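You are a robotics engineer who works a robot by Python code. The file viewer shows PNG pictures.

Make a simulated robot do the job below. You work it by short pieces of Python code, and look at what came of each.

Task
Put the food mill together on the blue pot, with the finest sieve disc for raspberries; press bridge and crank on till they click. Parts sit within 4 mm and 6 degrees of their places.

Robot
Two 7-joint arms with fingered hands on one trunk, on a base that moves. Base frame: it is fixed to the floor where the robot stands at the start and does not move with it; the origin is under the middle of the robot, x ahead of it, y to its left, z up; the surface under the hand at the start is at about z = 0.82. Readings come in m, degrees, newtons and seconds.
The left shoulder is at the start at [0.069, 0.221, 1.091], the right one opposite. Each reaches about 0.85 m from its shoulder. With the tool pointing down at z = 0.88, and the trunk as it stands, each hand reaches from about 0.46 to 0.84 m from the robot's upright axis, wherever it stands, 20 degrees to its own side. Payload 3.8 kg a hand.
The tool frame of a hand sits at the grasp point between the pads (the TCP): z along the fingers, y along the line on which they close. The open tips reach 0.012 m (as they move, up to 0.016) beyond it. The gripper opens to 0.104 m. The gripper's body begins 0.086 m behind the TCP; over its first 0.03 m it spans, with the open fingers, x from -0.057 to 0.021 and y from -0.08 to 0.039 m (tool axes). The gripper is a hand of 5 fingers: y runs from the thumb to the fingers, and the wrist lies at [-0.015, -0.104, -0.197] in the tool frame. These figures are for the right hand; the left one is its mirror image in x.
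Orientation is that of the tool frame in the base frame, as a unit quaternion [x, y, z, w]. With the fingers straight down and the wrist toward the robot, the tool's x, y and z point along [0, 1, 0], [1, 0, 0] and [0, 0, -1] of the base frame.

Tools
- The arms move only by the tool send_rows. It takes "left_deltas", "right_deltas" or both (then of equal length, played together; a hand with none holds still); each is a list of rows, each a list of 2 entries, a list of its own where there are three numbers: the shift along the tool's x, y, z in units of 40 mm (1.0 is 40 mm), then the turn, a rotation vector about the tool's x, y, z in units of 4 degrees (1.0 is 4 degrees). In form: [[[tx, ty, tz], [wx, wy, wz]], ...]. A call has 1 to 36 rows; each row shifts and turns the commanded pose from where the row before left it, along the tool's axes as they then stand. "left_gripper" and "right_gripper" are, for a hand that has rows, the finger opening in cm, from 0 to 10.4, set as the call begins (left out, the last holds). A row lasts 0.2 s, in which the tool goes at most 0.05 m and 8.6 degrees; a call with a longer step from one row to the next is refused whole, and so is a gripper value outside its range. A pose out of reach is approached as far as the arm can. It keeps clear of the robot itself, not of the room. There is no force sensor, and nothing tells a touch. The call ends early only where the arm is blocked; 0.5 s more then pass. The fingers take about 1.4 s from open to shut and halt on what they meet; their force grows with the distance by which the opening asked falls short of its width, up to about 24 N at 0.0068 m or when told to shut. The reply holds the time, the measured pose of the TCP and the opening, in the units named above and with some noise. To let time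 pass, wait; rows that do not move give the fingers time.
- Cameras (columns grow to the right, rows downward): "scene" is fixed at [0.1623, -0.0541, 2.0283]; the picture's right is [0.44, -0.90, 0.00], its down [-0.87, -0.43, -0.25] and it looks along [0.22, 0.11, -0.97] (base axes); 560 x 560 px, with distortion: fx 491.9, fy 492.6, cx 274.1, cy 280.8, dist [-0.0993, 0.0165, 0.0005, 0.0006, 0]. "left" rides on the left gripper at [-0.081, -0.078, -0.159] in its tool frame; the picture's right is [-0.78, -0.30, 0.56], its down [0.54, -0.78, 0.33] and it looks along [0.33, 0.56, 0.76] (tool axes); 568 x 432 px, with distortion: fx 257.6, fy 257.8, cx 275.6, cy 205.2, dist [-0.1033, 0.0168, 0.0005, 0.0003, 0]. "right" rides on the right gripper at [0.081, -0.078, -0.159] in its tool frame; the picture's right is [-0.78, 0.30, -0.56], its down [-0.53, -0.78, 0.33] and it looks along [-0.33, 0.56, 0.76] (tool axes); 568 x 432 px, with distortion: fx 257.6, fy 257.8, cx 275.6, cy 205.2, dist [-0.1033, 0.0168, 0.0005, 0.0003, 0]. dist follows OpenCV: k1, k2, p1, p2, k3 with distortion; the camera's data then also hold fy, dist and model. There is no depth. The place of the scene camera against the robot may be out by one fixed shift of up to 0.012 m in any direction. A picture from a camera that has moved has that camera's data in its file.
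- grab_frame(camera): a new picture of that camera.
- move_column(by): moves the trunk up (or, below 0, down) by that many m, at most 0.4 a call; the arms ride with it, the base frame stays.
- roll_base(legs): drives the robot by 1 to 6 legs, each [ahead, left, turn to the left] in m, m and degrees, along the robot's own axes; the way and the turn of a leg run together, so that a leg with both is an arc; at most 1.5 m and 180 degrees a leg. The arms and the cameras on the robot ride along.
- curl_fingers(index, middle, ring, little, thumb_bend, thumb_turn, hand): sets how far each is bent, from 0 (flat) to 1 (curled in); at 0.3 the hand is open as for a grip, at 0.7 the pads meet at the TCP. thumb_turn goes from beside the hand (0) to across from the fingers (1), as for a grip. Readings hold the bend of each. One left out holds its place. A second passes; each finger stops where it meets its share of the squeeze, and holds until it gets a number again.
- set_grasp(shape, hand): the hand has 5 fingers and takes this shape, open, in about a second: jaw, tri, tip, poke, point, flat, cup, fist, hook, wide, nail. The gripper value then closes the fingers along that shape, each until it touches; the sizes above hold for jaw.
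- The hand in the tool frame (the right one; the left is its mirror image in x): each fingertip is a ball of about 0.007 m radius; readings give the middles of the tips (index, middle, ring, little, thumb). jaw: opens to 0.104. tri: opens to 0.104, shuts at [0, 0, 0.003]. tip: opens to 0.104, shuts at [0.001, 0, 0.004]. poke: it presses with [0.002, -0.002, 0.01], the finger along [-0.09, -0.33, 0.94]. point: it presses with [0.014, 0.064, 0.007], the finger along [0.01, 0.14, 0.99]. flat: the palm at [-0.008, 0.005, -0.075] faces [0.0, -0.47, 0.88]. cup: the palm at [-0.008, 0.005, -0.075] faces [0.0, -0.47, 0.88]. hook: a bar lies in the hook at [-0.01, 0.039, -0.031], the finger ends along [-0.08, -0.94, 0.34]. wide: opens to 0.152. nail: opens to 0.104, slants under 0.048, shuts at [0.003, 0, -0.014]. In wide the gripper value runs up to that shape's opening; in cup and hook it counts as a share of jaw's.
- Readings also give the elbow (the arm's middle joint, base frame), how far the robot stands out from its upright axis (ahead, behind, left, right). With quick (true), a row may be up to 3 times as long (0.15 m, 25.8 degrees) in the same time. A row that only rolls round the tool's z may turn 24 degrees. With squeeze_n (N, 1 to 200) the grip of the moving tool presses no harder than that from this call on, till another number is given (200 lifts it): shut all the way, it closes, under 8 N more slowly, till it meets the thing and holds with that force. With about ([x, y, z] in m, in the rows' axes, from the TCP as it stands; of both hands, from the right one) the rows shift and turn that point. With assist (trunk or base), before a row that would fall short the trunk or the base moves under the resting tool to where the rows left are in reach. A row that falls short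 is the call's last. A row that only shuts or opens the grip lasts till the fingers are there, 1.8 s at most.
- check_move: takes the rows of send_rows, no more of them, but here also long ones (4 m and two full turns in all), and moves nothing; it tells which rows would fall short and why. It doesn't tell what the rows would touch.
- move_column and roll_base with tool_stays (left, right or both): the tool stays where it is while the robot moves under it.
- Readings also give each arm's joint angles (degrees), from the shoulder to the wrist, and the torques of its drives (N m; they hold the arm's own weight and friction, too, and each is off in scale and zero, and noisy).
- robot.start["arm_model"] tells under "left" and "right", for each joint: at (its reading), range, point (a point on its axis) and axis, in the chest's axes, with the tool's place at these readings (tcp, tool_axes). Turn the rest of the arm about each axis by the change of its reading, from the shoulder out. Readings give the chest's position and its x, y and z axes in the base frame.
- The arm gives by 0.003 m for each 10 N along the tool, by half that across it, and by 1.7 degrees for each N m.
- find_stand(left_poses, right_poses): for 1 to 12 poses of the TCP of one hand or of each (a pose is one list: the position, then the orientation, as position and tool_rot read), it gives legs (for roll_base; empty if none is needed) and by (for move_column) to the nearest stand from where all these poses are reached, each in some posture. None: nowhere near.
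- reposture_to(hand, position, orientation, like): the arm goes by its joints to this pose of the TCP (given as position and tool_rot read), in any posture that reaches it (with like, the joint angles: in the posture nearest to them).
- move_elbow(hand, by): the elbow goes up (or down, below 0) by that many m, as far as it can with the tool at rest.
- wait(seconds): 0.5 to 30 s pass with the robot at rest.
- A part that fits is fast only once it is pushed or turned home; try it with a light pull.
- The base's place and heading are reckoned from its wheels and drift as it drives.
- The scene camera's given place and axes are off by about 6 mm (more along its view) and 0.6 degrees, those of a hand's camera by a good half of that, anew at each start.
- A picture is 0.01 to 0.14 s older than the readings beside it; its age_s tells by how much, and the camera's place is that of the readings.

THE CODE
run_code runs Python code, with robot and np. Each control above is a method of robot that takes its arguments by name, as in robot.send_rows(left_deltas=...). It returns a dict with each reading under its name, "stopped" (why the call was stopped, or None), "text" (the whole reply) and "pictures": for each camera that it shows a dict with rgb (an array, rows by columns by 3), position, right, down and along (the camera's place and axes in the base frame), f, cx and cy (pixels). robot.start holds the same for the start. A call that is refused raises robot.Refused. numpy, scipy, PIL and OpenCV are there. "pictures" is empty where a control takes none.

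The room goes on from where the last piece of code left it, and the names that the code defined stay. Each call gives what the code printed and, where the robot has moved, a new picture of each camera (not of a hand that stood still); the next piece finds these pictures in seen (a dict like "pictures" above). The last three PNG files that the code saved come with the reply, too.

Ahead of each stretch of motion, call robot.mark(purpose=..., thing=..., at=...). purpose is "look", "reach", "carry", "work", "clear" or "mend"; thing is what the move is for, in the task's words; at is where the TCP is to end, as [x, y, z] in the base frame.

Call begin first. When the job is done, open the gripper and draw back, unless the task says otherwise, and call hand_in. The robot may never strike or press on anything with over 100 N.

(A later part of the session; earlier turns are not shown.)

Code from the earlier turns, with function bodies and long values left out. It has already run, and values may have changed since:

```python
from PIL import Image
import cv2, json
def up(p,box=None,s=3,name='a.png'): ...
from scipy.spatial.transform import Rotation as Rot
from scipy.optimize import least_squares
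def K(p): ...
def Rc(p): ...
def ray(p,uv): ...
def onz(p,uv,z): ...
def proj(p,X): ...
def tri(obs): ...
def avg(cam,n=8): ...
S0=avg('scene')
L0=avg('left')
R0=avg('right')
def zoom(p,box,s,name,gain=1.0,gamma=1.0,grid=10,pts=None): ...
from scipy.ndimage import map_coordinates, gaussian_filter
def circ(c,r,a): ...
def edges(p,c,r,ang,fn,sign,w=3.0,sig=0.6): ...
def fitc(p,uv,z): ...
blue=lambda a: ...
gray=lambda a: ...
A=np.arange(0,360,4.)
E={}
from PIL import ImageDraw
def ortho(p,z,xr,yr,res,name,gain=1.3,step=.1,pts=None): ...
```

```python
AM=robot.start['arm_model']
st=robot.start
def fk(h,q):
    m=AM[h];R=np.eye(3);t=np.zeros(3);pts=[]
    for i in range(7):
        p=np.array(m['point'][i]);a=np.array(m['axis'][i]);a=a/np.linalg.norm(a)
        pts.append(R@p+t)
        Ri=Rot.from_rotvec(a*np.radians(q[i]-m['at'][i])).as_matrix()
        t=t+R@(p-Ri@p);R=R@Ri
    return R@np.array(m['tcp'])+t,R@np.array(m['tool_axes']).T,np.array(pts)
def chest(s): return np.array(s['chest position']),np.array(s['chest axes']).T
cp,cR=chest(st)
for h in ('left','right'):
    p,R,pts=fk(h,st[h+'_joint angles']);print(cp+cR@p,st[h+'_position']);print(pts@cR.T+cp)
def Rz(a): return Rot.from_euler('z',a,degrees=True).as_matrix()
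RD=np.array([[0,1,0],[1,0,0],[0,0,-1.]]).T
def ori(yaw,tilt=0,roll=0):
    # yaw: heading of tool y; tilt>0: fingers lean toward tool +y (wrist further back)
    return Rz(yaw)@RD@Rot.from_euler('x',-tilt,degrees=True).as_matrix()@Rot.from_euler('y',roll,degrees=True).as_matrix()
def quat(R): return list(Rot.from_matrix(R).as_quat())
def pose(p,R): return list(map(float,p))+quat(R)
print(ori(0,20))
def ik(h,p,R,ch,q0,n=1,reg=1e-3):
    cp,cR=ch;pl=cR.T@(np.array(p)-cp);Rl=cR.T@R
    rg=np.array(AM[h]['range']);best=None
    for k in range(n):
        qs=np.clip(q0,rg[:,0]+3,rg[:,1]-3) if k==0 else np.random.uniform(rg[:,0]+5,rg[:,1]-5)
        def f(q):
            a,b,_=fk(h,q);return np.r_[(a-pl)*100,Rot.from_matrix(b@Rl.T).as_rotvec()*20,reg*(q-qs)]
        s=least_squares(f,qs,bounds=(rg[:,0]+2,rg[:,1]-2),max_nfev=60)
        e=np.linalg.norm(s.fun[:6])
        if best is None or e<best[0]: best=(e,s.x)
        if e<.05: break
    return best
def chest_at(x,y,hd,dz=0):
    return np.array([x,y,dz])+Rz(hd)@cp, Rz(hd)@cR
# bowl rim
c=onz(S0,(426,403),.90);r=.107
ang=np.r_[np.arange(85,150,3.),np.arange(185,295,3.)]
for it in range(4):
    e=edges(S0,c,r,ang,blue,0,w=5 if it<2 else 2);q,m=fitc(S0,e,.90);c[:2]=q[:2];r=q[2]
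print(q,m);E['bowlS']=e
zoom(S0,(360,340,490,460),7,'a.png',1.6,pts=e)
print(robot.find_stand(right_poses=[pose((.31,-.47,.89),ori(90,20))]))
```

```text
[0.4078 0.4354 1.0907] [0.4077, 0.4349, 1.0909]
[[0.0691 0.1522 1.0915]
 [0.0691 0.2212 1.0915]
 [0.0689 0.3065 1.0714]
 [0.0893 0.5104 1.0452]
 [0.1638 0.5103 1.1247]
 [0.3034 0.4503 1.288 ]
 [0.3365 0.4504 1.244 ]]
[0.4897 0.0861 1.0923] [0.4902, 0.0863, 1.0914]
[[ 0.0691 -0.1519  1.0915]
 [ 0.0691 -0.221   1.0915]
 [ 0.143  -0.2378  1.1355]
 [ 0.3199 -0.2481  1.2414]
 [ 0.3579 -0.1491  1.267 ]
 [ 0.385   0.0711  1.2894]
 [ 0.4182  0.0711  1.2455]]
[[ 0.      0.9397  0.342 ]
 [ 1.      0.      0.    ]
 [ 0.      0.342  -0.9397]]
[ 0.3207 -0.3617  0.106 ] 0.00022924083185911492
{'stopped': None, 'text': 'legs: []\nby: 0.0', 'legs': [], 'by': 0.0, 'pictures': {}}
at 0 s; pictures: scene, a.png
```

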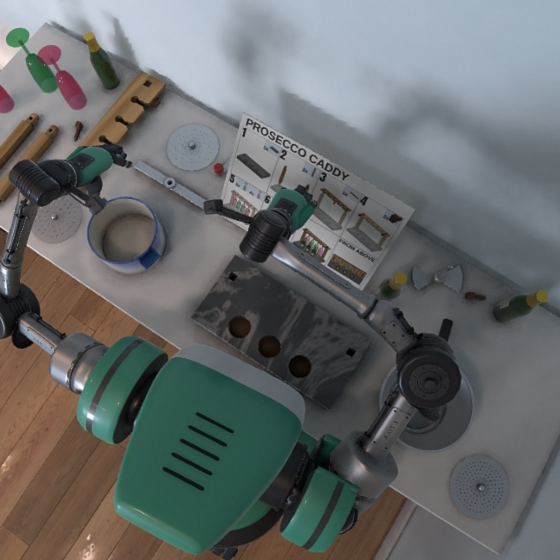

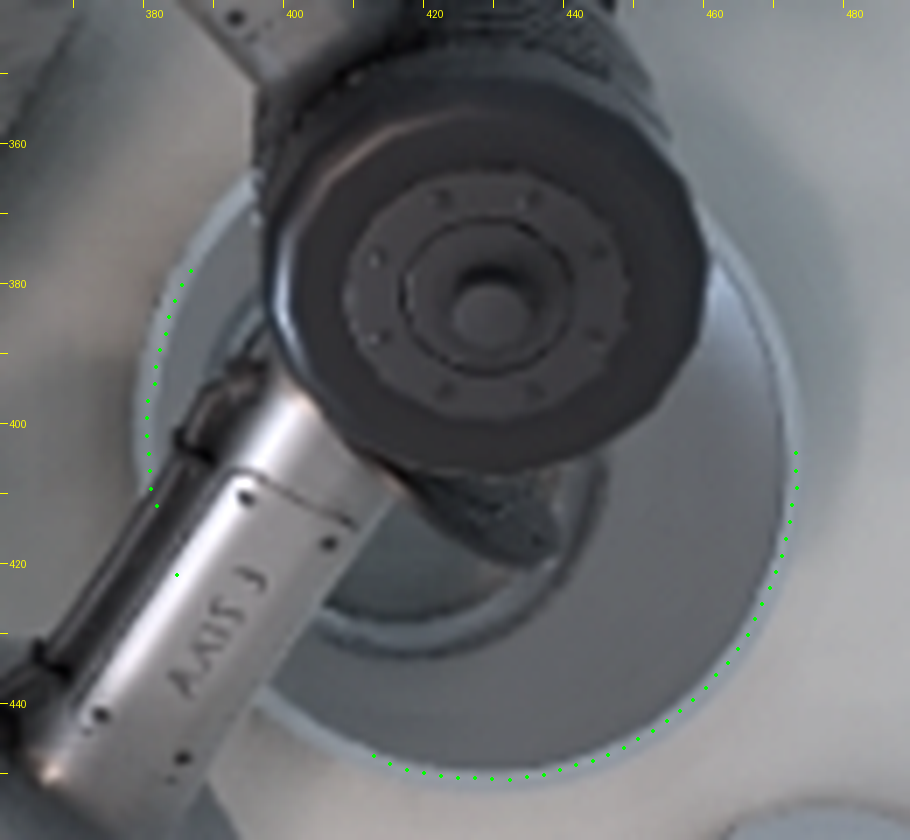

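```python
from scipy.spatial.transform import Slerp
from scipy.interpolate import PchipInterpolator
def meas(s,h): return np.array(s[h+'_position']),Rot.from_quat(s[h+'_tool_rot']).as_matrix()
def path(start,wps,v=.035,w=6.5,n=None,ease=True,blend=.0):
    """poses along start->wps; smooth (pchip) in position, slerp in rotation"""
    Ps=np.array([start[0]]+[np.array(x[0],float) for x in wps]);Rs=Rot.from_matrix([start[1]]+[x[1] for x in wps])
    seg=[max(np.linalg.norm(Ps[i+1]-Ps[i])/v,np.degrees((Rs[i].inv()*Rs[i+1]).magnitude())/w,1e-3) for i in range(len(wps))]
    T=np.r_[0,np.cumsum(seg)]
    if n is None: n=int(np.ceil(T[-1]+(1 if ease and T[-1]>2 else 0)))
    wt=np.ones(n)
    if ease and n>3: wt[0]=.6;wt[-1]=.5
    u=np.minimum(np.cumsum(wt)/wt.sum()*T[-1],T[-1])
    pp=PchipInterpolator(T,Ps)(u) if len(wps)>1 else Ps[0]+np.outer(u/T[-1],Ps[1]-Ps[0])
    rr=Slerp(T,Rs)(u).as_matrix()
    return list(zip(pp,rr))
def rows(start,poses):
    out=[];p,R=start
    for a,b in poses:
        out.append([list(map(float,R.T@(a-p)/.04)),list(map(float,np.degrees(Rot.from_matrix(R.T@b).as_rotvec())/4))]);p,R=a,b
    return out
CMD={h:meas(st,h) for h in ('left','right')}
def chk(**kw):
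    a={h+'_deltas':rows(CMD[h],ps) for h,ps in kw.items()}
    return robot.check_move(**a)['text']
def track(h,poses,ch,q):
    out=[]
    for p,R in poses:
        e,q=ik(h,p,R,ch,np.array(q),reg=3e-3);pts=fk(h,q)[2]@ch[1].T+ch[0];out.append((e,q,pts))
    return out
for d in (.42,.48):
  for h,s in (('left',1),('right',-1)):
    R=ori(-s*90,18);ps=path(CMD[h],[((d,s*.12,1.03),R),((d,s*.10,.885),R)])
    print(d,h,len(ps),chk(**{h:ps}))
    t=track(h,ps,(cp,cR),st[h+'_joint angles']);print(max(x[0] for x in t),t[-1][1].round(),t[-1][2][[3,5]])
b=onz(S0,(388.5,290),.82);print(b,[ (z,onz(S0,(400,278),z)) for z in (.98,1.0,1.02)])
b=onz(S0,(503,311),.82);print(b,[ (z,onz(S0,(542,296),z)) for z in (.98,1.0,1.02)])
```

```text
0.42 left 20 every row is in reach
left fingertips at the last pose, as now bent (base frame): [[0.413, 0.044, 0.9], [0.43, 0.043, 0.9], [0.447, 0.043, 0.904], [0.462, 0.052, 0.921], [0.419, 0.155, 0.865]]
0.0008808399637229861 [-46. 118.  44. 118. 156. -39. -80.] [[0.2098 0.4706 1.1562]
 [0.4351 0.2603 1.0403]]
0.42 right 20 right hand would fall short: row 10, 11, 12, 13, 14, 15, 16, 17, 18, 19, 20 (row 10: joint 7 at its end (1 is at the shoulder); short by 0.004 m and 2.0 degrees; another posture of the arm reaches the last pose; with assist the robot looks for a place from which the rows are in reach)
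right fingertips at the last pose, as now bent (base frame): [[0.413, -0.045, 0.901], [0.43, -0.044, 0.9], [0.447, -0.045, 0.904], [0.462, -0.053, 0.921], [0.42, -0.157, 0.866]]
11.459243209529465 [ 141.   59. -145.  137. -113.    9. -170.] [[ 0.2118 -0.4625  1.1777]
 [ 0.3468 -0.2024  1.0273]]
0.48 left 20 every row is in reach
left fingertips at the last pose, as now bent (base frame): [[0.473, 0.044, 0.9], [0.49, 0.042, 0.899], [0.507, 0.043, 0.903], [0.522, 0.051, 0.92], [0.479, 0.155, 0.865]]
0.0007993208437296693 [-56. 124.  54. 104. 158. -45. -82.] [[0.2464 0.449  1.1451]
 [0.4951 0.2603 1.0403]]
0.48 right 20 right hand would fall short: row 10, 11, 12, 13, 14, 15, 16, 17, 18 (row 10: joint 7 at its end (1 is at the shoulder); short by 0.01 m and 5.0 degrees; another posture of the arm reaches the last pose; with assist the robot looks for a place from which the rows are in reach)
right fingertips at the last pose, as now bent (base frame): [[0.473, -0.045, 0.901], [0.49, -0.044, 0.9], [0.507, -0.045, 0.904], [0.522, -0.053, 0.921], [0.48, -0.156, 0.866]]
12.939583136488407 [ 139.   54. -145.  127. -113.    1. -170.] [[ 0.2334 -0.4456  1.1846]
 [ 0.3912 -0.2103  1.0167]]
[ 0.5463 -0.1879  0.82  ] [(0.98, array([ 0.532 , -0.1826,  0.98  ])), (1.0, array([ 0.5249, -0.1801,  1.    ])), (1.02, array([ 0.5179, -0.1777,  1.02  ]))]
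[ 0.6268 -0.4753  0.82  ] [(0.98, array([ 0.6379, -0.4903,  0.98  ])), (1.0, array([ 0.6288, -0.482 ,  1.    ])), (1.02, array([ 0.6198, -0.4736,  1.02  ]))]
at 0 s; pictures: scene
```

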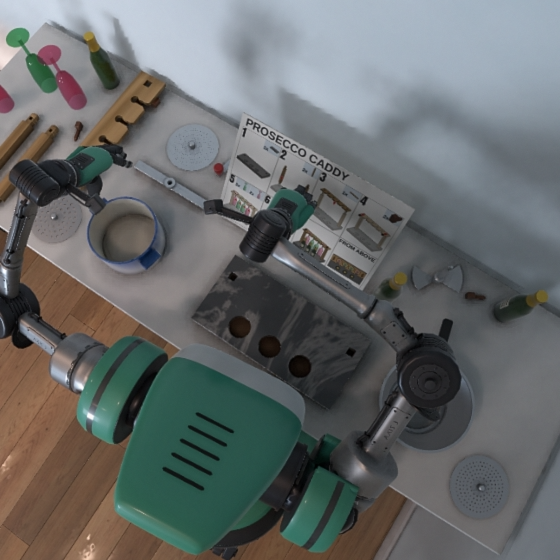

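```python
def allik(h,p,R,ch,n=40):
    rg=np.array(AM[h]['range']);S=[]
    for k in range(n):
        e,q=ik(h,p,R,ch,np.random.uniform(rg[:,0]+5,rg[:,1]-5))
        if e<.05:
            el=(fk(h,q)[2]@ch[1].T+ch[0])[3];S.append((q,el,np.min(np.minimum(q-rg[:,0],rg[:,1]-q))))
    return S
np.random.seed(0)
S=allik('right',(.48,-.1,.885),ori(90,18),(cp,cR),50)
for q,el,m in sorted(S,key=lambda x:x[1][2]): print(q.round(),el.round(2),round(m))
for yaw in (45,60,75):
  for tilt in (0,15):
    R=ori(yaw,tilt);c=np.array([.5,0,0]);g=c-.1*np.array([np.cos(np.radians(yaw)),np.sin(np.radians(yaw)),0])
    ps=path(CMD['right'],[(g+[0,0,1.03],R),(g+[0,0,.885],R)]);print(yaw,tilt,chk(right=ps)[:150])
```

```text
[  39.    6.    2.  104.   68. -113.  -55.] [ 0.23 -0.25  0.85] 2
[  39.    6.    2.  104.   68. -113.  -55.] [ 0.23 -0.25  0.85] 2
[  39.   17.   -5.  104.   78. -103.  -52.] [ 0.22 -0.3   0.86] 12
[ 42.  30. -15. 104.  89. -92. -51.] [ 0.22 -0.36  0.88] 23
[ 43.  31. -17. 104.  90. -90. -51.] [ 0.22 -0.37  0.89] 25
[ 46.  39. -25. 104.  97. -83. -51.] [ 0.22 -0.4   0.91] 32
[ 47.  40. -26. 104.  98. -82. -51.] [ 0.22 -0.4   0.92] 33
[ 54.  49. -38. 104. 107. -73. -53.] [ 0.23 -0.43  0.95] 40
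[ 70.  57. -59. 104. -61.  62. 122.] [ 0.23 -0.45  1.01] 40
[ 76.  59. -67. 104. -57.  59. 120.] [ 0.23 -0.46  1.03] 40
[ 91.  61. -85. 104. -48.  54. 115.] [ 0.23 -0.46  1.06] 40
[ 94.  61. -89. 104. 134. -53. -66.] [ 0.24 -0.46  1.07] 30
[ 98.  61. -94. 104. -44.  52. 112.] [ 0.24 -0.46  1.08] 40
[ 111.   59. -109.  104.  -35.   48.  107.] [ 0.24 -0.46  1.11] 38
[ 111.   59. -110.  104.  -34.   48.  106.] [ 0.24 -0.46  1.11] 37
[ 121.   57. -121.  104.  -26.   45.  100.] [ 0.24 -0.45  1.13] 26
[-52. 126.  48. 104. -17.  44.  94.] [ 0.25 -0.44  1.16] 14
[-44. 131.  37. 104.  -4.  42.  85.] [ 0.25 -0.43  1.19] 16
[ -35.  142.   23.  104. -162.  -44. -112.] [ 0.26 -0.39  1.23] 2
[ -34.  145.   20.  104. -157.  -45. -115.] [ 0.26 -0.38  1.24] 2
[-34. 145.  20. 104.  23.  45.  65.] [ 0.26 -0.38  1.24] 2
[-34. 145.  20. 104.  23.  45.  65.] [ 0.26 -0.38  1.24] 2
[-34. 145.  20. 104.  23.  45.  65.] [ 0.26 -0.38  1.24] 2
[-34. 145.  20. 104.  23.  45.  65.] [ 0.26 -0.38  1.24] 2
45 0 every row is in reach
right fingertips at the last pose, as now bent (base frame): [[0.466, -0.026, 0.883], [0.478, -0.038, 0.882], [0.49, -0.05, 0.88
45 15 every row is in reach
right fingertips at the last pose, as now bent (base frame): [[0.465, -0.027, 0.898], [0.477, -0.038, 0.897], [0.489, -0.051, 0.
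60 0 right hand would fall short: row 12, 13 (row 12: joint 7 at its end (1 is at the shoulder); short by 0.027 m and 1.0 degrees; another posture of the a
60 15 right hand would fall short: row 10, 11 (row 10: joint 7 at its end (1 is at the shoulder); short by 0.005 m and 3.0 degrees; another posture of the a
75 0 right hand would fall short: row 10, 11, 12, 13, 14, 15 (row 10: joint 7 at its end (1 is at the shoulder); short by 0.009 m and 5.0 degrees; another 
75 15 right hand would fall short: row 10, 11, 12, 13, 14, 15 (row 10: joint 7 at its end (1 is at the shoulder); short by 0.011 m and 6.0 degrees; another
at 0 s; pictures: scene
```

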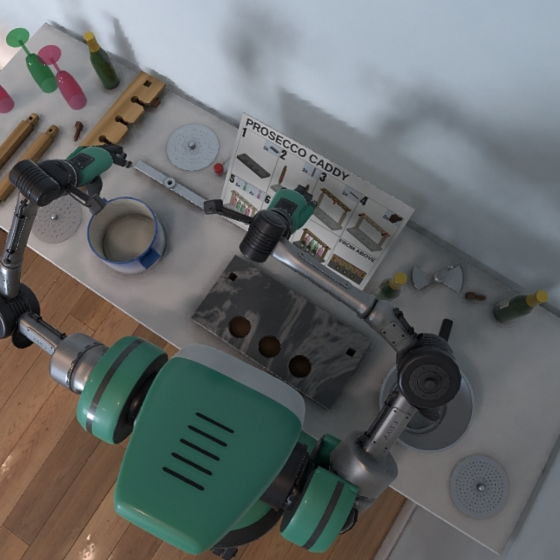

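```python
def u(a): return np.array([np.cos(np.radians(a)),np.sin(np.radians(a)),0])
def to_robot(stand,p,R):
    M=Rz(-stand[2]);return M@(np.array(p)-[stand[0],stand[1],0]),M@R
C=np.array([.321,-.368,0]);beta=80
def grips(C,beta,z,r=.097,t=20):
    return {'left':(C+r*u(beta)+[0,0,z],ori(beta-180,t)),'right':(C-r*u(beta)+[0,0,z],ori(beta-180,-t))}
for A_,B_ in [((-.07,-.03,-35),(-.03,.17,10)),((-.07,-.03,-35),(-.03,.17,20)),((-.07,-.03,-35),(-.08,.3,10))]:
  print(A_,B_)
  b2=beta+B_[2]-A_[2]
  for h in ('left','right'):
    w=[to_robot(A_,*grips(C,beta,z)[h]) for z in (1.0,.885)]
    ps=path(CMD[h],w)
    ps+=path(ps[-1],[to_robot(A_,*grips(C,beta,1.04)[h]),to_robot(B_,*grips(np.array([.37,.44,0]),b2,1.04)[h]),to_robot(B_,*grips(np.array([.37,.44,0]),b2,.97)[h])],v=.045)
    print(h,len(ps),chk(**{h:ps[:36]})[:200].split('\n')[0])
    t=track(h,ps,(cp,cR),st[h+'_joint angles']);print(round(max(x[0] for x in t),3),t[-1][1].round(),t[-1][2][[3,5]].round(2).tolist())
```

```text
(-0.07, -0.03, -35) (-0.03, 0.17, 10)
left 29 every row is in reach
0.002 [-38.  73.  62. 122. 129. -65. -52.] [[0.03, 0.51, 1.04], [0.34, 0.44, 1.12]]
right 27 every row is in reach
0.0 [121.  -2. -96.  74. -81. 102. -41.] [[0.34, -0.18, 1.18], [0.46, 0.13, 1.19]]
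(-0.07, -0.03, -35) (-0.03, 0.17, 20)
left 27 every row is in reach
0.002 [-41.  86.  59. 126. 127. -50. -44.] [[0.08, 0.51, 1.08], [0.37, 0.36, 1.12]]
right 25 every row is in reach
0.0 [121.  11. -97.  83. -83. 102. -46.] [[0.35, -0.25, 1.18], [0.48, 0.05, 1.19]]
(-0.07, -0.03, -35) (-0.08, 0.3, 10)
left 26 every row is in reach
0.002 [-41.  94.  58. 131. 122. -40. -34.] [[0.11, 0.51, 1.11], [0.37, 0.3, 1.12]]
right 24 every row is in reach
0.0 [122.  22. -97.  92. -84. 101. -48.] [[0.34, -0.3, 1.18], [0.48, -0.01, 1.19]]
at 0 s; pictures: scene
```

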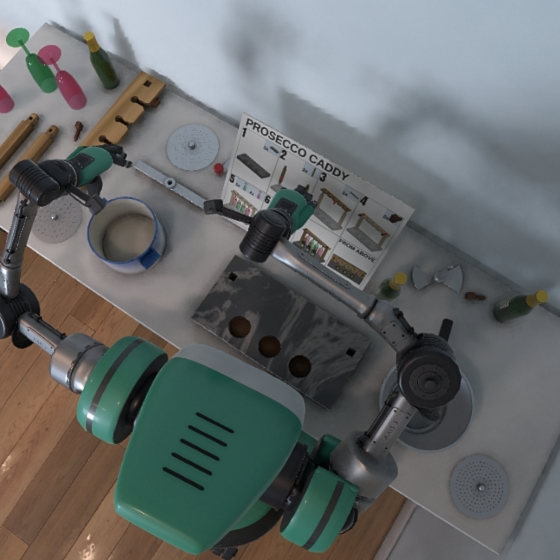

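```python
last=st
def leg(frm,to):
    th=np.radians(to[2]-frm[2]);d=(Rz(-frm[2])@np.array([to[0]-frm[0],to[1]-frm[1],0]))[:2]
    V=np.eye(2) if abs(th)<1e-4 else np.array([[np.sin(th),np.cos(th)-1],[1-np.cos(th),np.sin(th)]])/th
    return list(map(float,np.linalg.solve(V,d)))+[float(np.degrees(th))]
def brief(r,hs=('left','right')):
    print('t',r['time'],'stopped',r['stopped'],'base',r['robot x, y, heading'],'chest',r['chest position'])
    for h in hs:
        p,R=meas(r,h);print(h,p,'err mm',((p-CMD[h][0])*1000).round(1),'deg',np.degrees(Rot.from_matrix(R@CMD[h][1].T).as_rotvec()).round(1),'open',r[h+'_opening'],'q',r[h+'_joint angles'],'elbow',r[h+'_elbow'])
def sync(r):
    global last
    last=r
    for h in CMD: CMD[h]=meas(r,h)
robot.mark(purpose='reach',thing='food mill bowl',at=[.304,-.464,.885])
r=robot.roll_base(legs=[leg((0,0,0),(-.07,-.03,-35))]);sync(r);print(r['text'])
S1=avg('scene');L1=avg('left');R1=avg('right');st1=r
zoom(S1,(360,240,520,470),5,'a.png',1.6)
```

```text
time: 2.4
left_position: [0.5146, 0.093, 1.0908]
left_tool_rot: [0.887, 0.462, 0.0, -0.001]
left_opening: 0.1036
left_shape: jaw
left_bend: [0.3, 0.3, 0.3, 0.3, 0.3, 0.97]
left_fingertips: [[-0.0064, 0.0586, 0.0027], [0.0108, 0.0594, 0.004], [0.0273, 0.0606, -0.0002], [0.0431, 0.0569, -0.0194], [-0.0003, -0.0593, 0.0025]]
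left_joint angles: [11.6, 76.8, 46.3, 115.5, 84.0, -101.9, 15.9]
left_joint torques: [4.6, 9.79, 5.75, -0.14, -0.22, 0.81, -0.02]
left_elbow: [0.2951, 0.3364, 1.0436]
right_position: [0.3809, -0.2418, 1.0918]
right_tool_rot: [0.887, 0.463, 0.0, 0.0]
right_opening: 0.1034
right_shape: jaw
right_bend: [0.3, 0.3, 0.3, 0.3, 0.3, 0.97]
right_fingertips: [[0.0059, 0.0582, 0.0032], [-0.0109, 0.0594, 0.0038], [-0.0281, 0.0587, -0.0003], [-0.0431, 0.0573, -0.0194], [-0.0001, -0.059, 0.0016]]
right_joint angles: [132.6, 11.1, -88.6, 92.0, -96.2, 90.4, -99.2]
right_joint torques: [9.64, 1.45, 5.06, -1.93, -1.01, -0.12, -0.07]
right_elbow: [0.0531, -0.4159, 1.2414]
trunk travel left (down, up): [-0.175, 0.281]
robot x, y, heading: [-0.0695, -0.0301, -35.1]
stands out: [0.566, 0.385, 0.575, 0.355]
chest position: [-0.0438, -0.0479, 1.0997]
chest axes: [[0.8029, -0.5594, -0.2061], [0.5717, 0.8205, 0.0002], [0.1689, -0.118, 0.9785]]
at 2 s; pictures: scene, right, left, a.png
```

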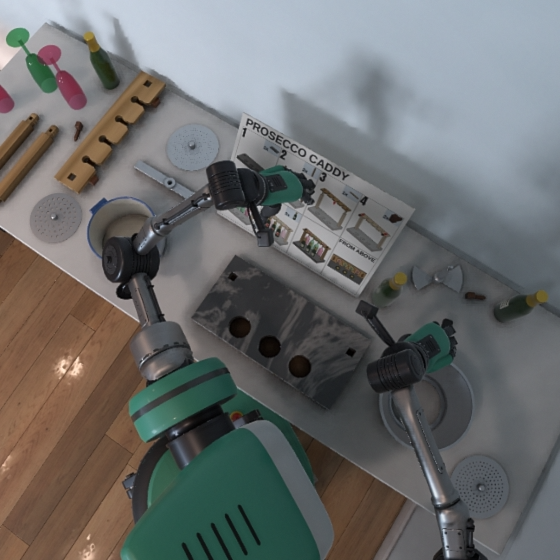

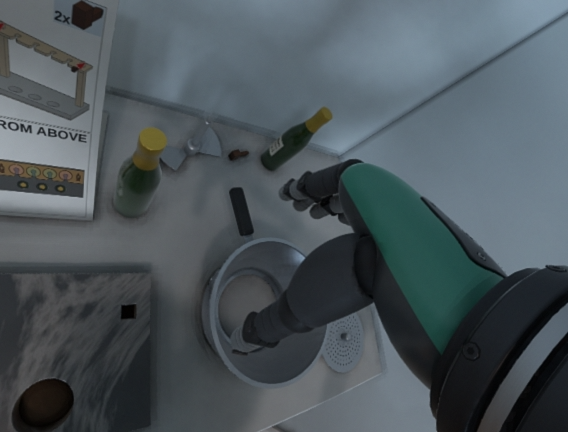

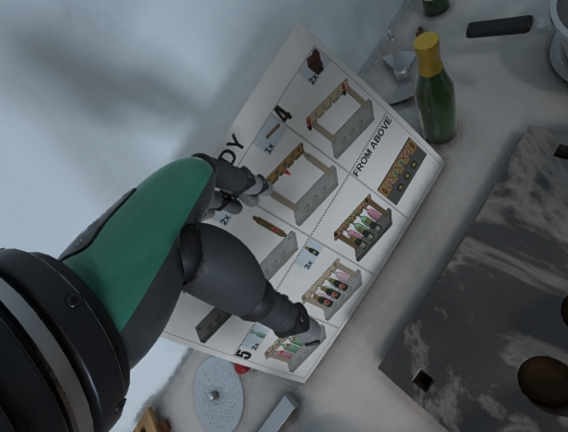

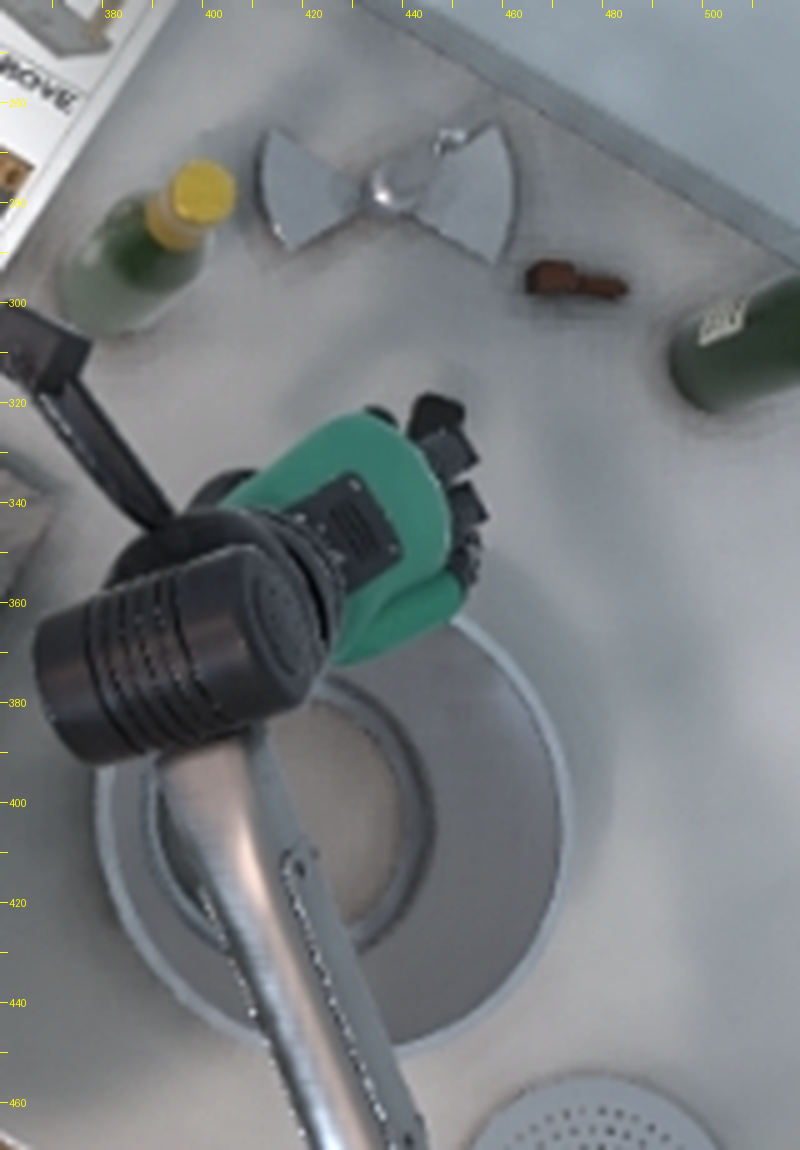

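```python
zoom(R1,(190,175,370,400),5,'a.png',2.0)
zoom(R1,(150,105,260,185),9,'b.png',2.0)
zoom(L1,(360,0,568,130),5,'c.png',2.0)
```

```text
at 2 s; pictures: a.png, b.png, c.png
```

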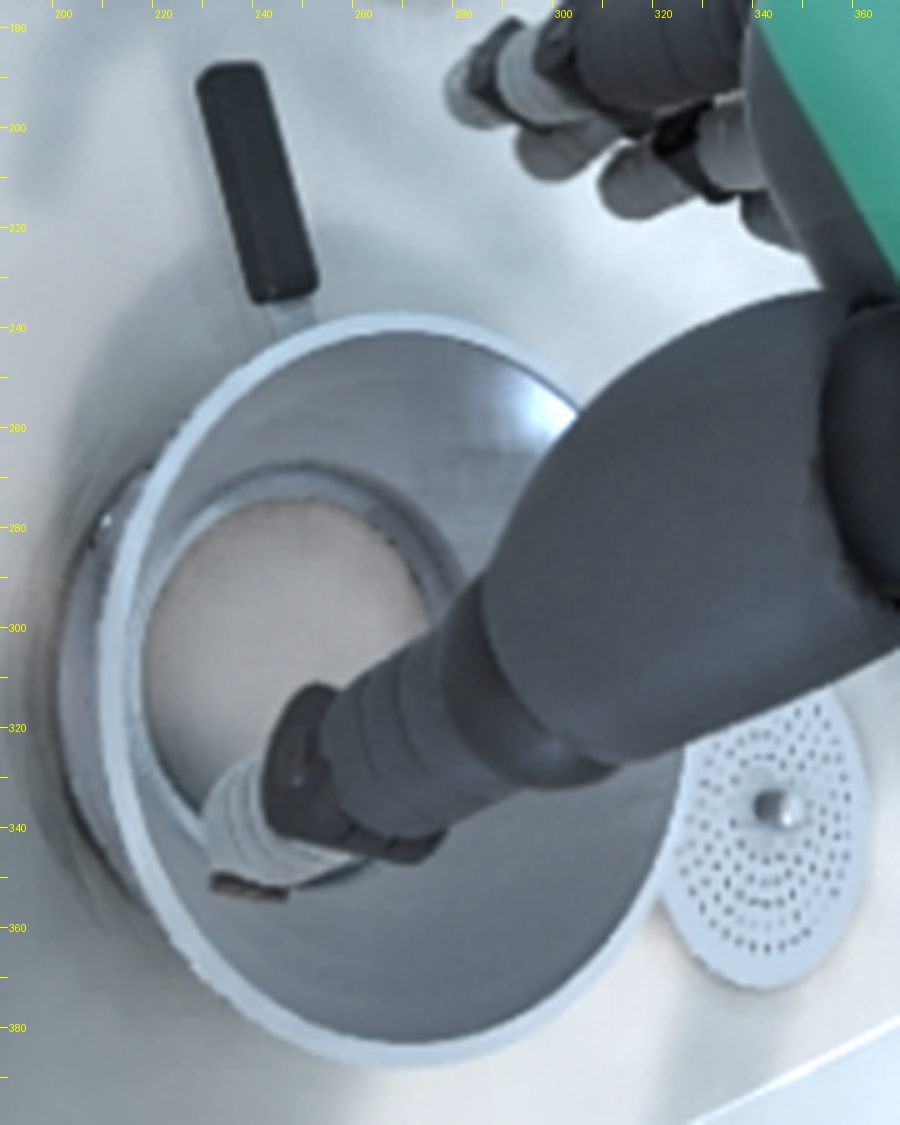

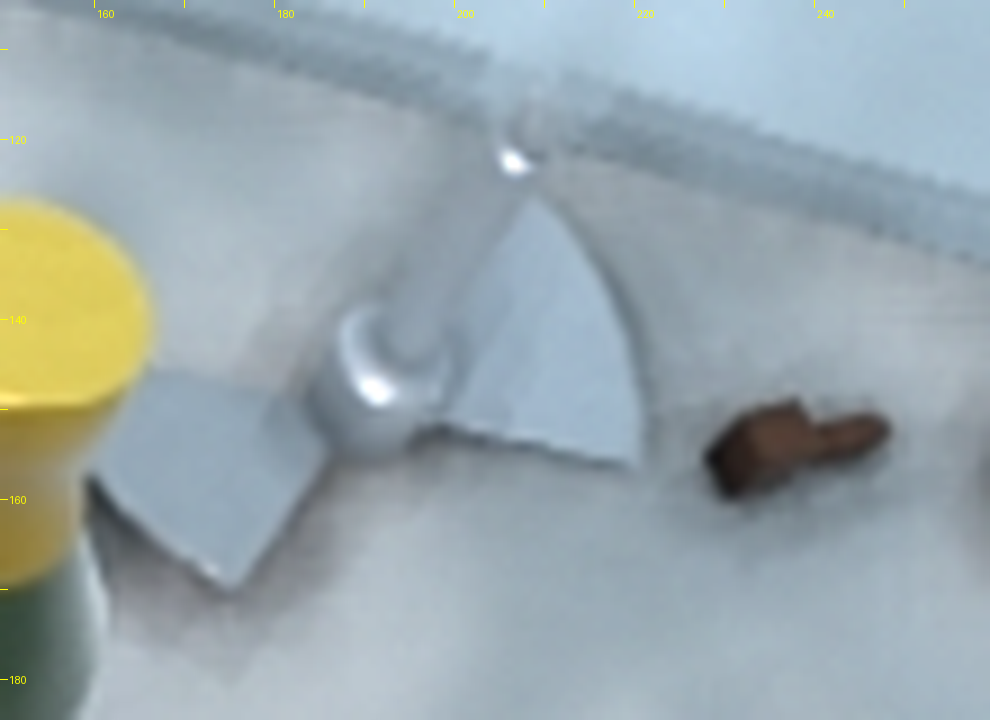

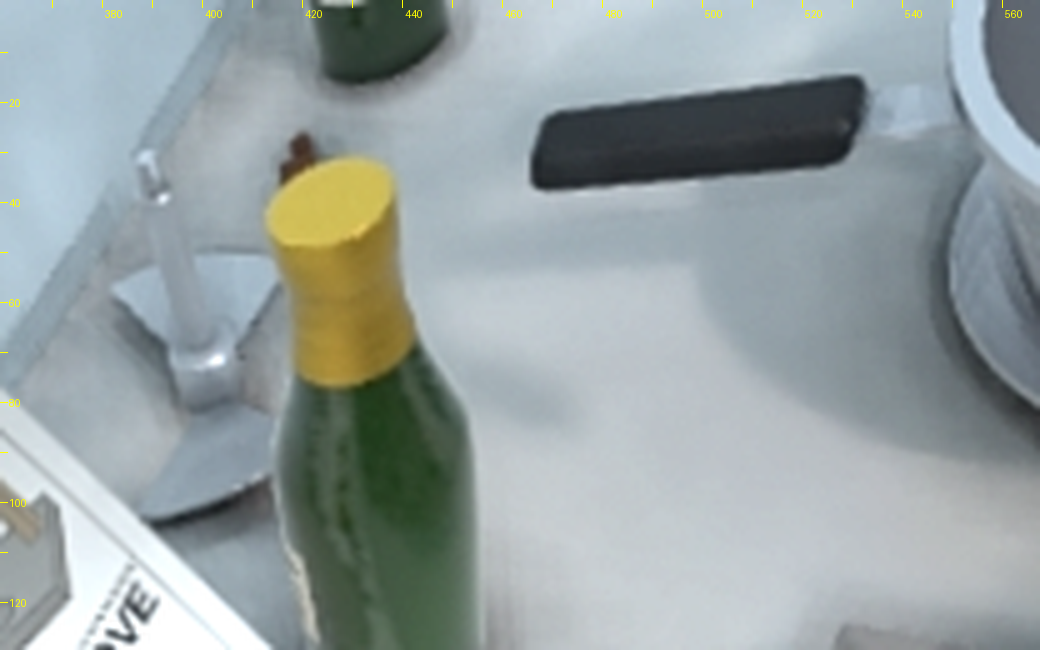

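```python
def fit_iter(p,c,r,ang,fn,sign,ws=(5,3,2,1.5)):
    c=np.array(c,float)
    for w in ws:
        e=edges(p,c,r,ang,fn,sign,w=w);q,m=fitc(p,e,c[2]);c[:2]=q[:2];r=q[2]
    return e
def manual(p,uv,z): return fitc(p,np.array(uv,float),z)[0]
q=manual(R1,[(270,240.5),(228,261),(216.5,305),(232,364),(272,383),(310,367),(325,333)],.9);print(q)
ang=np.r_[np.arange(-20,240,3.)]
eRi=fit_iter(R1,(q[0],q[1],.9),q[2],ang,gray,1,ws=(2,1.5))
q=manual(R1,[(270,237),(225,259),(209,305),(228,369),(272,387.5),(312,370)],.9)
eRo=fit_iter(R1,(q[0],q[1],.9),q[2],ang,blue,-1,ws=(2,1.5))
q=manual(R1,[(248,274.5),(227,283),(218.5,305),(229,337),(266,282),(275,297)],.83)
eRh=fit_iter(R1,(q[0],q[1],.83),q[2],np.arange(-20,150,3.),blue,1,ws=(2,1.5))
angS=np.r_[np.arange(70,150,3.),np.arange(200,340,3.)]
eSo=fit_iter(S1,(.321,-.362,.9),.109,angS,blue,-1,ws=(3,2,1.5))
for z in (.88,.89,.9,.91): print(z,'Ri',fitc(R1,eRi,z)[0],'Ro',fitc(R1,eRo,z)[0],'So',fitc(S1,eSo,z)[0])
for z in (.82,.83,.84,.85): print(z,'hole',fitc(R1,eRh,z)[0],'ledge out',manual(R1,[(250,267),(232,272),(268,272),(280,288),(253,351.5)],z),'flange',manual(R1,[(219,268),(208,280),(202.5,296),(201,312),(203,328),(210,343),(218,355)],z))
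print('shaft top',tri([(L1,(386.5,31)),(R1,(208.5,114.5)),(S1,(450.5,266.5))]),tri([(L1,(386.5,31)),(R1,(208.5,114.5))]))
print('blade corner',tri([(L1,(379.5,57)),(R1,(208.7,126.3))]),tri([(S1,(459,264.5)),(R1,(208.7,126.3))]))
zoom(R1,(190,225,340,400),6,'a.png',2.0,pts=np.r_[eRi,eRo,eRh])
```

```text
[ 0.3164 -0.3661  0.1054]
0.88 Ri [ 0.3134 -0.3797  0.1111] Ro [ 0.3134 -0.3797  0.1181] So [ 0.3237 -0.3664  0.1126]
0.89 Ri [ 0.3147 -0.3729  0.1081] Ro [ 0.3147 -0.373   0.1149] So [ 0.3223 -0.3637  0.1116]
0.9 Ri [ 0.316  -0.3662  0.1051] Ro [ 0.316  -0.3663  0.1117] So [ 0.3209 -0.361   0.1107]
0.91 Ri [ 0.3173 -0.3595  0.1021] Ro [ 0.3173 -0.3596  0.1085] So [ 0.3195 -0.3583  0.1097]
0.82 hole [ 0.3176 -0.3589  0.0605] ledge out [ 0.3178 -0.3633  0.0728] flange [ 0.317  -0.3649  0.095 ]
0.83 hole [ 0.3186 -0.3536  0.0591] ledge out [ 0.3188 -0.3579  0.0711] flange [ 0.3181 -0.3594  0.0928]
0.84 hole [ 0.3196 -0.3483  0.0577] ledge out [ 0.3198 -0.3525  0.0694] flange [ 0.3191 -0.354   0.0906]
0.85 hole [ 0.3206 -0.343   0.0563] ledge out [ 0.3208 -0.3471  0.0677] flange [ 0.3201 -0.3486  0.0883]
shaft top (array([ 0.6239, -0.283 ,  0.9396]), [array([0.7, 1.3]), array([ 1.4, -1.6]), array([-0.5,  0.2])]) (array([ 0.6206, -0.2796,  0.9432]), [array([1.4, 0.9]), array([ 0.5, -1.7])])
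blade corner (array([ 0.6821, -0.3285,  0.8361]), [array([1.8, 1.1]), array([ 0.5, -2.1])]) (array([ 0.6855, -0.3284,  0.8273]), [array([0.7, 1.1]), array([-1.3, -1.1])])
at 2 s; pictures: a.png
```

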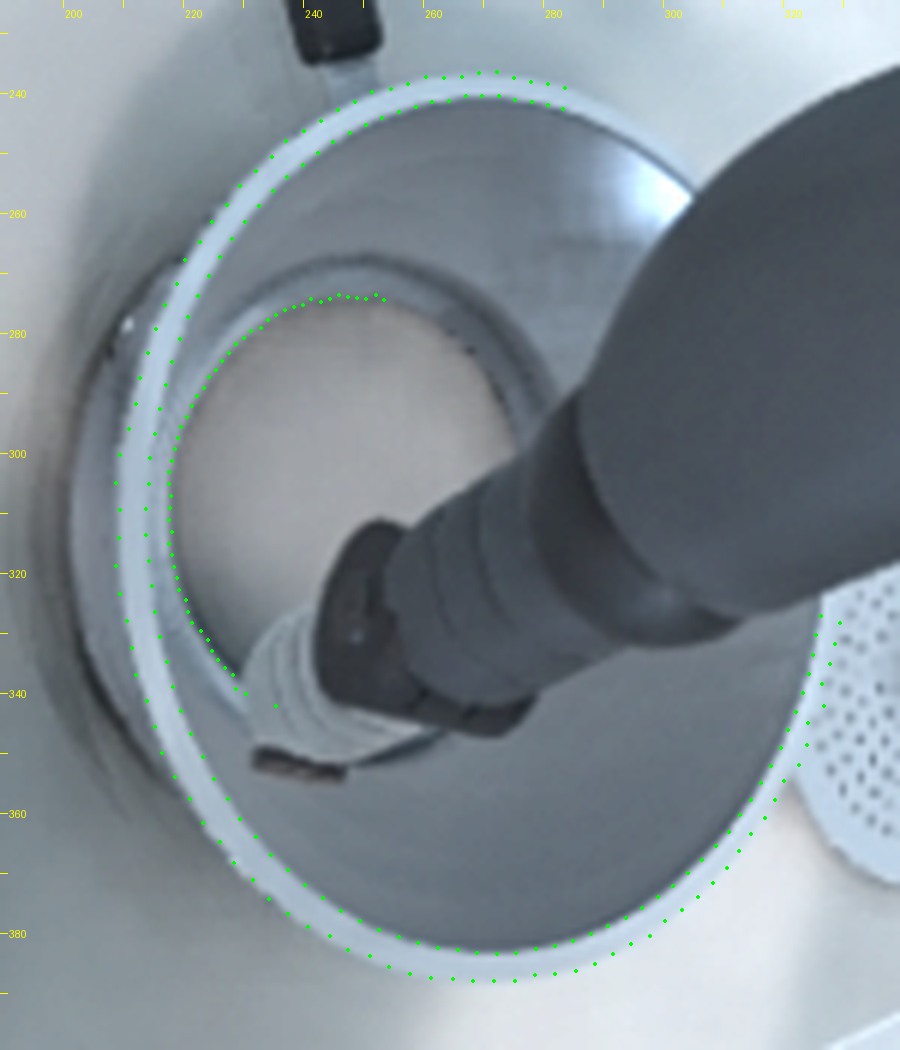

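```python
def go(wl=None,wr=None,gl=None,gr=None,v=.04,w=7,n=None,ease=True,check=False,pad=0,**kw):
    global last
    W={h:x for h,x in (('left',wl),('right',wr)) if x is not None}
    if n is None: n=max(len(path(CMD[h],x,v,w,ease=ease)) for h,x in W.items())
    while True:
        Ps={h:path(CMD[h],x,v,w,n=n,ease=ease) for h,x in W.items()}
        a={h+'_deltas':rows(CMD[h],ps+[ps[-1]]*pad) for h,ps in Ps.items()}
        mx=max(max(np.linalg.norm(r_[0])*.04/.0495,np.linalg.norm(r_[1])*4/8.5) for x in a.values() for r_ in x)
        if mx<1: break
        n+=1
    if check: print(n,robot.check_move(**a)['text']);return Ps
    if gl is not None: a['left_gripper']=gl
    if gr is not None: a['right_gripper']=gr
    r=robot.send_rows(**a,**kw);last=r
    for h in W: CMD[h]=Ps[h][-1]
    brief(r,W.keys())
    if r['stopped']: print(r['text'][:400]);sync(r)
    return r
def bowl_grips(C,beta,zr,back=0,t=21):
    out={}
    for h,s in (('left',1),('right',-1)):
        R=ori(beta-180,s*t)
        p=np.array([C[0],C[1],zr-.023])+s*.095*u(beta)-s*.006*R[:,0]-back*R[:,2]
        out[h]=(p,R)
    return out
C=np.array([.317,-.361]);G=bowl_grips(C,80,.908);Gp=bowl_grips(C,80,.908,.07)
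wl=[((.39,-.15,1.06),ori(-82,14)),Gp['left']]; wr=[((.31,-.43,1.04),ori(-82,-15)),Gp['right']]
Ps=go(wl,wr,check=True)
for h in Ps:
    t=track(h,Ps[h],chest(last),last[h+'_joint angles']);print(h,t[-1][1].round(),t[-1][2][[3,5]])
```

```text
12 every row is in reach
left fingertips at the last pose, as now bent (base frame): [[0.316, -0.296, 0.969], [0.333, -0.3, 0.968], [0.349, -0.302, 0.972], [0.366, -0.295, 0.989], [0.341, -0.189, 0.927]]
right fingertips at the last pose, as now bent (base frame): [[0.299, -0.533, 0.927], [0.282, -0.53, 0.926], [0.265, -0.529, 0.93], [0.249, -0.531, 0.948], [0.312, -0.424, 0.97]]
left [-36. 118.  46. 129. 122. -17. -24.] [[ 0.3627  0.2392  1.182 ]
 [ 0.376  -0.0787  1.0971]]
right [ 120.   38. -101.   90.  -90.   97.  -65.] [[-0.0309 -0.5155  1.1625]
 [ 0.2919 -0.4512  1.1719]]
at 2 s; pictures: scene
```

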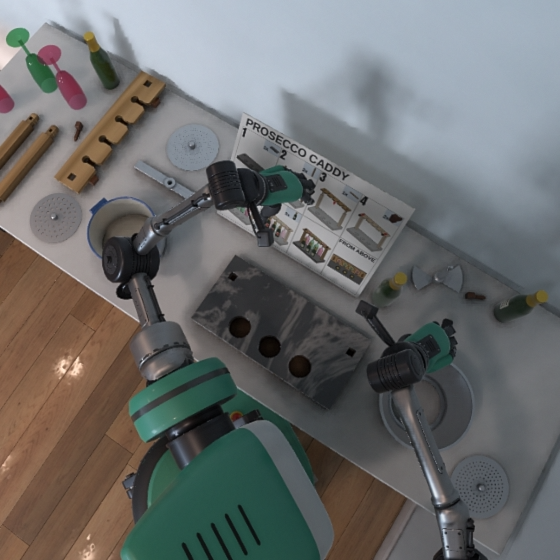

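```python
robot.mark(purpose='reach',thing='food mill bowl',at=list(G['right'][0]))
r=go(wl,wr,gl=5.5,gr=5.5)
S2=avg('scene',4);L2=avg('left');R2=avg('right');st2=r
print(r['left_fingertips'],r['right_fingertips'],r['left_bend'])
zoom(L2,(0,0,568,432),2,'a.png',1.7,grid=20);zoom(R2,(0,0,568,432),2,'b.png',1.7,grid=20)
```

```text
t 5.4 stopped None base [-0.0694, -0.0301, -35.0] chest [-0.0466, -0.0472, 1.1015]
left [ 0.3298 -0.2418  0.9506] err mm [-2.1 -0.1  0.2] deg [-0.  -0.   0.3] open 0.0542 q [-34.5, 119.5, 43.3, 128.8, 123.9, -15.7, -25.1] elbow [0.3593, 0.2395, 1.1912]
right [ 0.3015 -0.48    0.9492] err mm [-0.6  0.3 -1.2] deg [-0.   0.3 -0.2] open 0.0547 q [118.1, 37.4, -99.1, 89.5, -91.3, 98.3, -64.8] elbow [-0.0311, -0.5167, 1.1593]
[[-0.0061, 0.0339, 0.0038], [0.0106, 0.0336, 0.0036], [0.0269, 0.035, -0.0001], [0.0428, 0.0368, -0.0117], [-0.0003, -0.0347, 0.0036]] [[0.0058, 0.034, 0.0035], [-0.011, 0.0343, 0.0034], [-0.026, 0.0347, -0.0001], [-0.0428, 0.0368, -0.012], [-0.0006, -0.0355, 0.0032]] [0.49, 0.49, 0.49, 0.49, 0.5, 1.0]
at 5 s; pictures: scene, right, left, a.png, b.png
```

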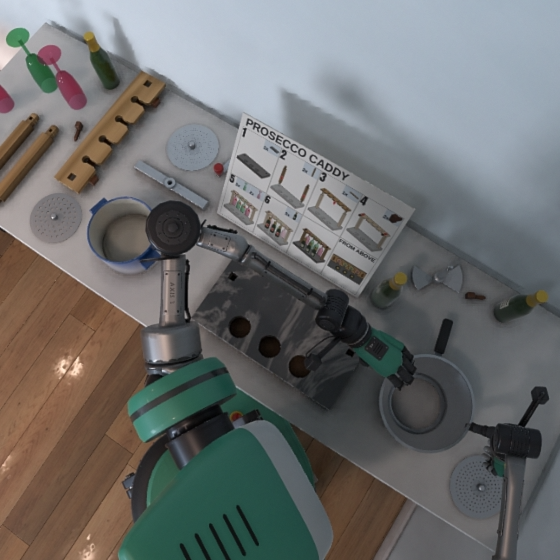

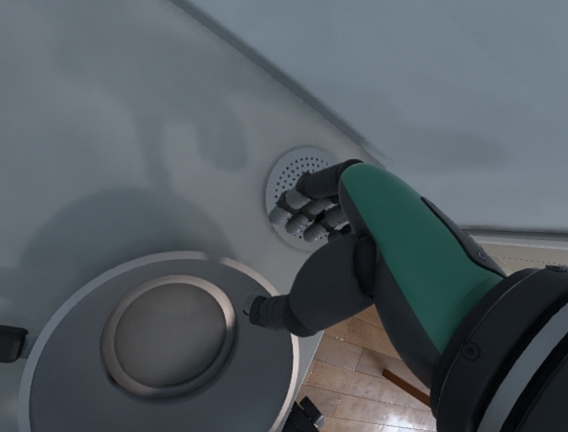

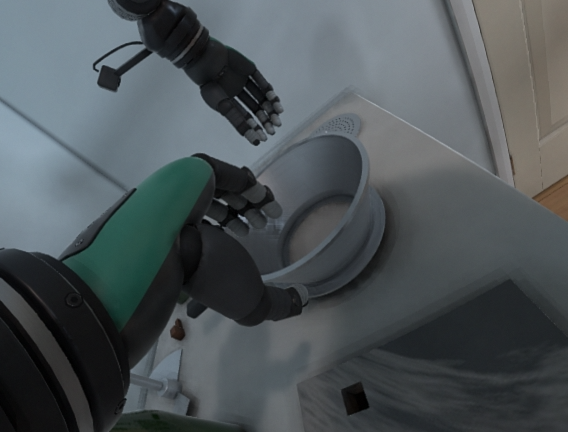

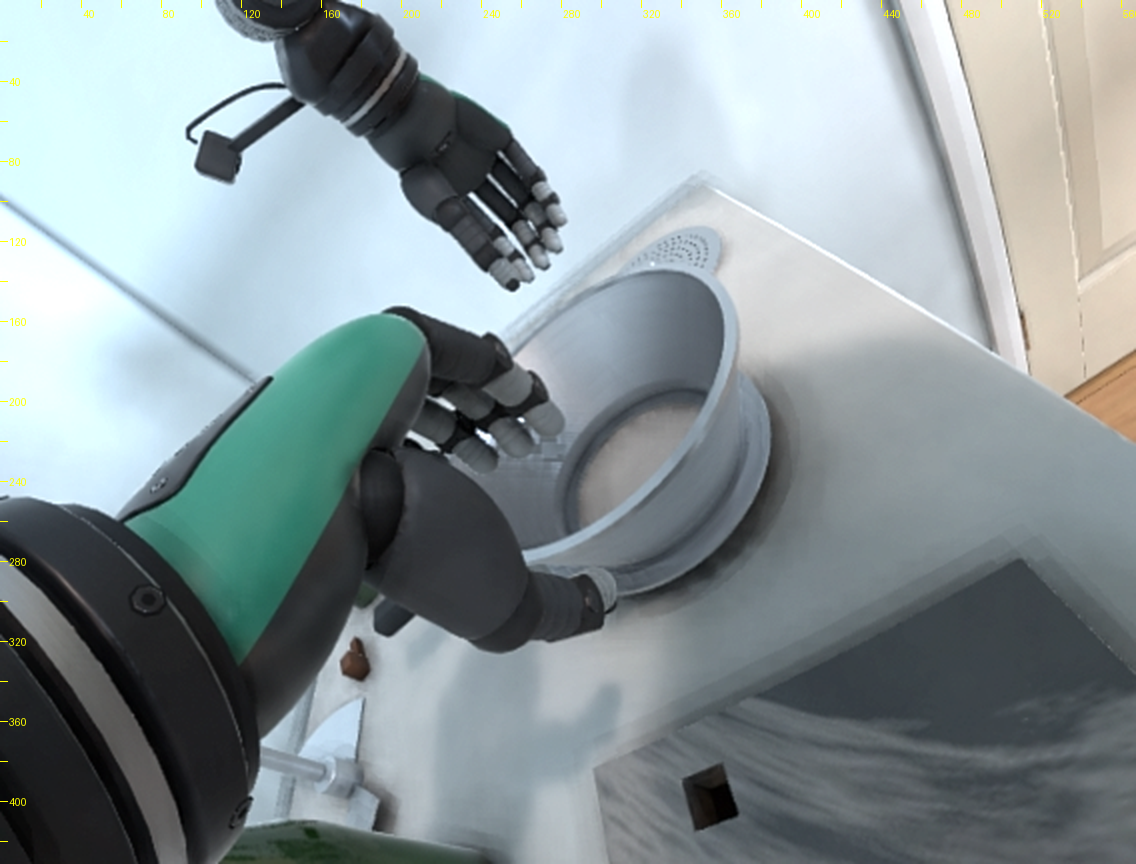

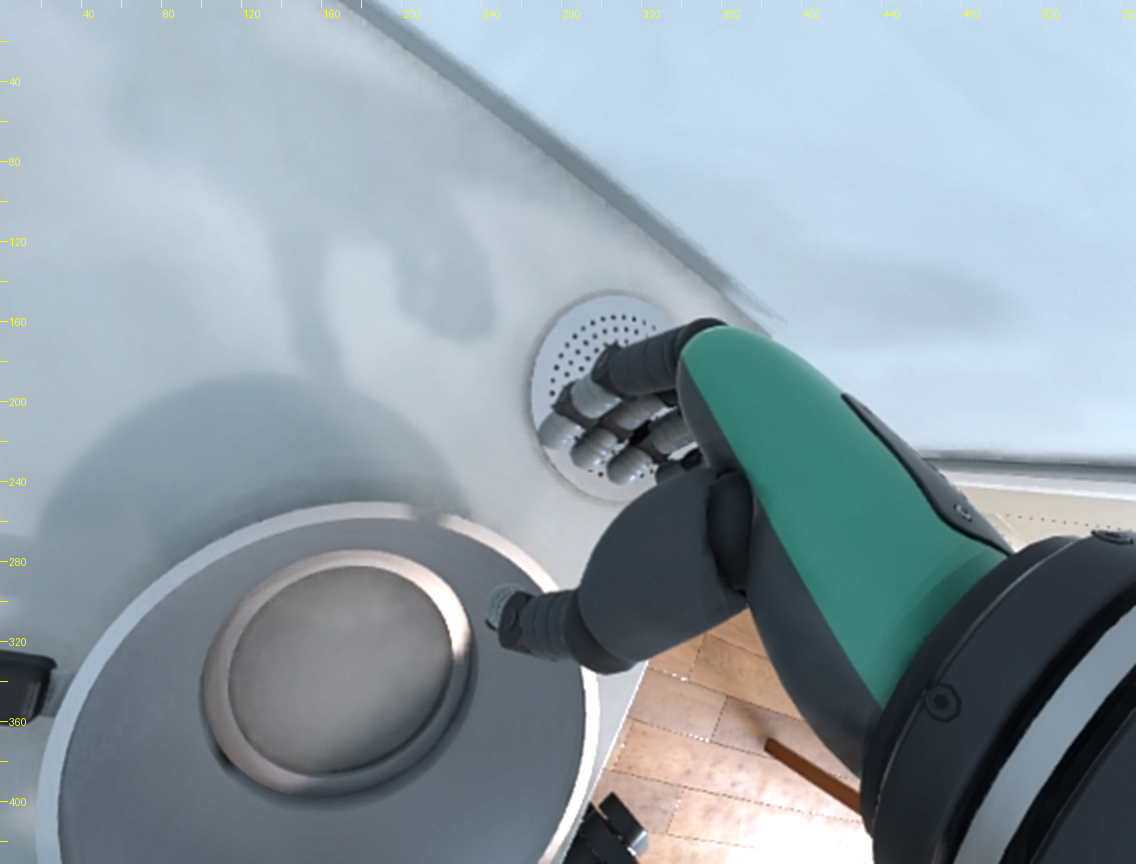

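```python
L2=avg('left');R2=avg('right')
g=robot.grab_frame(camera='left');print({k:v for k,v in g.items() if k!='pictures'})
print(L2['position'],R2['position'])
def show_circles(p,cs,box,s,name,gain=1.7,step=5):
    pts=np.vstack([proj(p,circ(c,r,np.radians(np.arange(0,360,step)))) for c,r in cs]);zoom(p,box,s,name,gain,pts=pts)
cs=[((.317,-.361,.908),.103),((.317,-.361,.908),.109),((.317,-.361,.824),.06),((.317,-.361,.824),.072),((.317,-.361,.827),.094)]
show_circles(L2,cs,(230,110,410,320),5,'a.png');show_circles(R2,cs,(0,235,320,432),3.5,'b.png')
```

```text
{'stopped': None, 'text': 'taken', 'taken': ''}
[ 0.2724 -0.1011  1.0693] [ 0.3847 -0.4791  1.1259]
at 5 s; pictures: a.png, b.png
```

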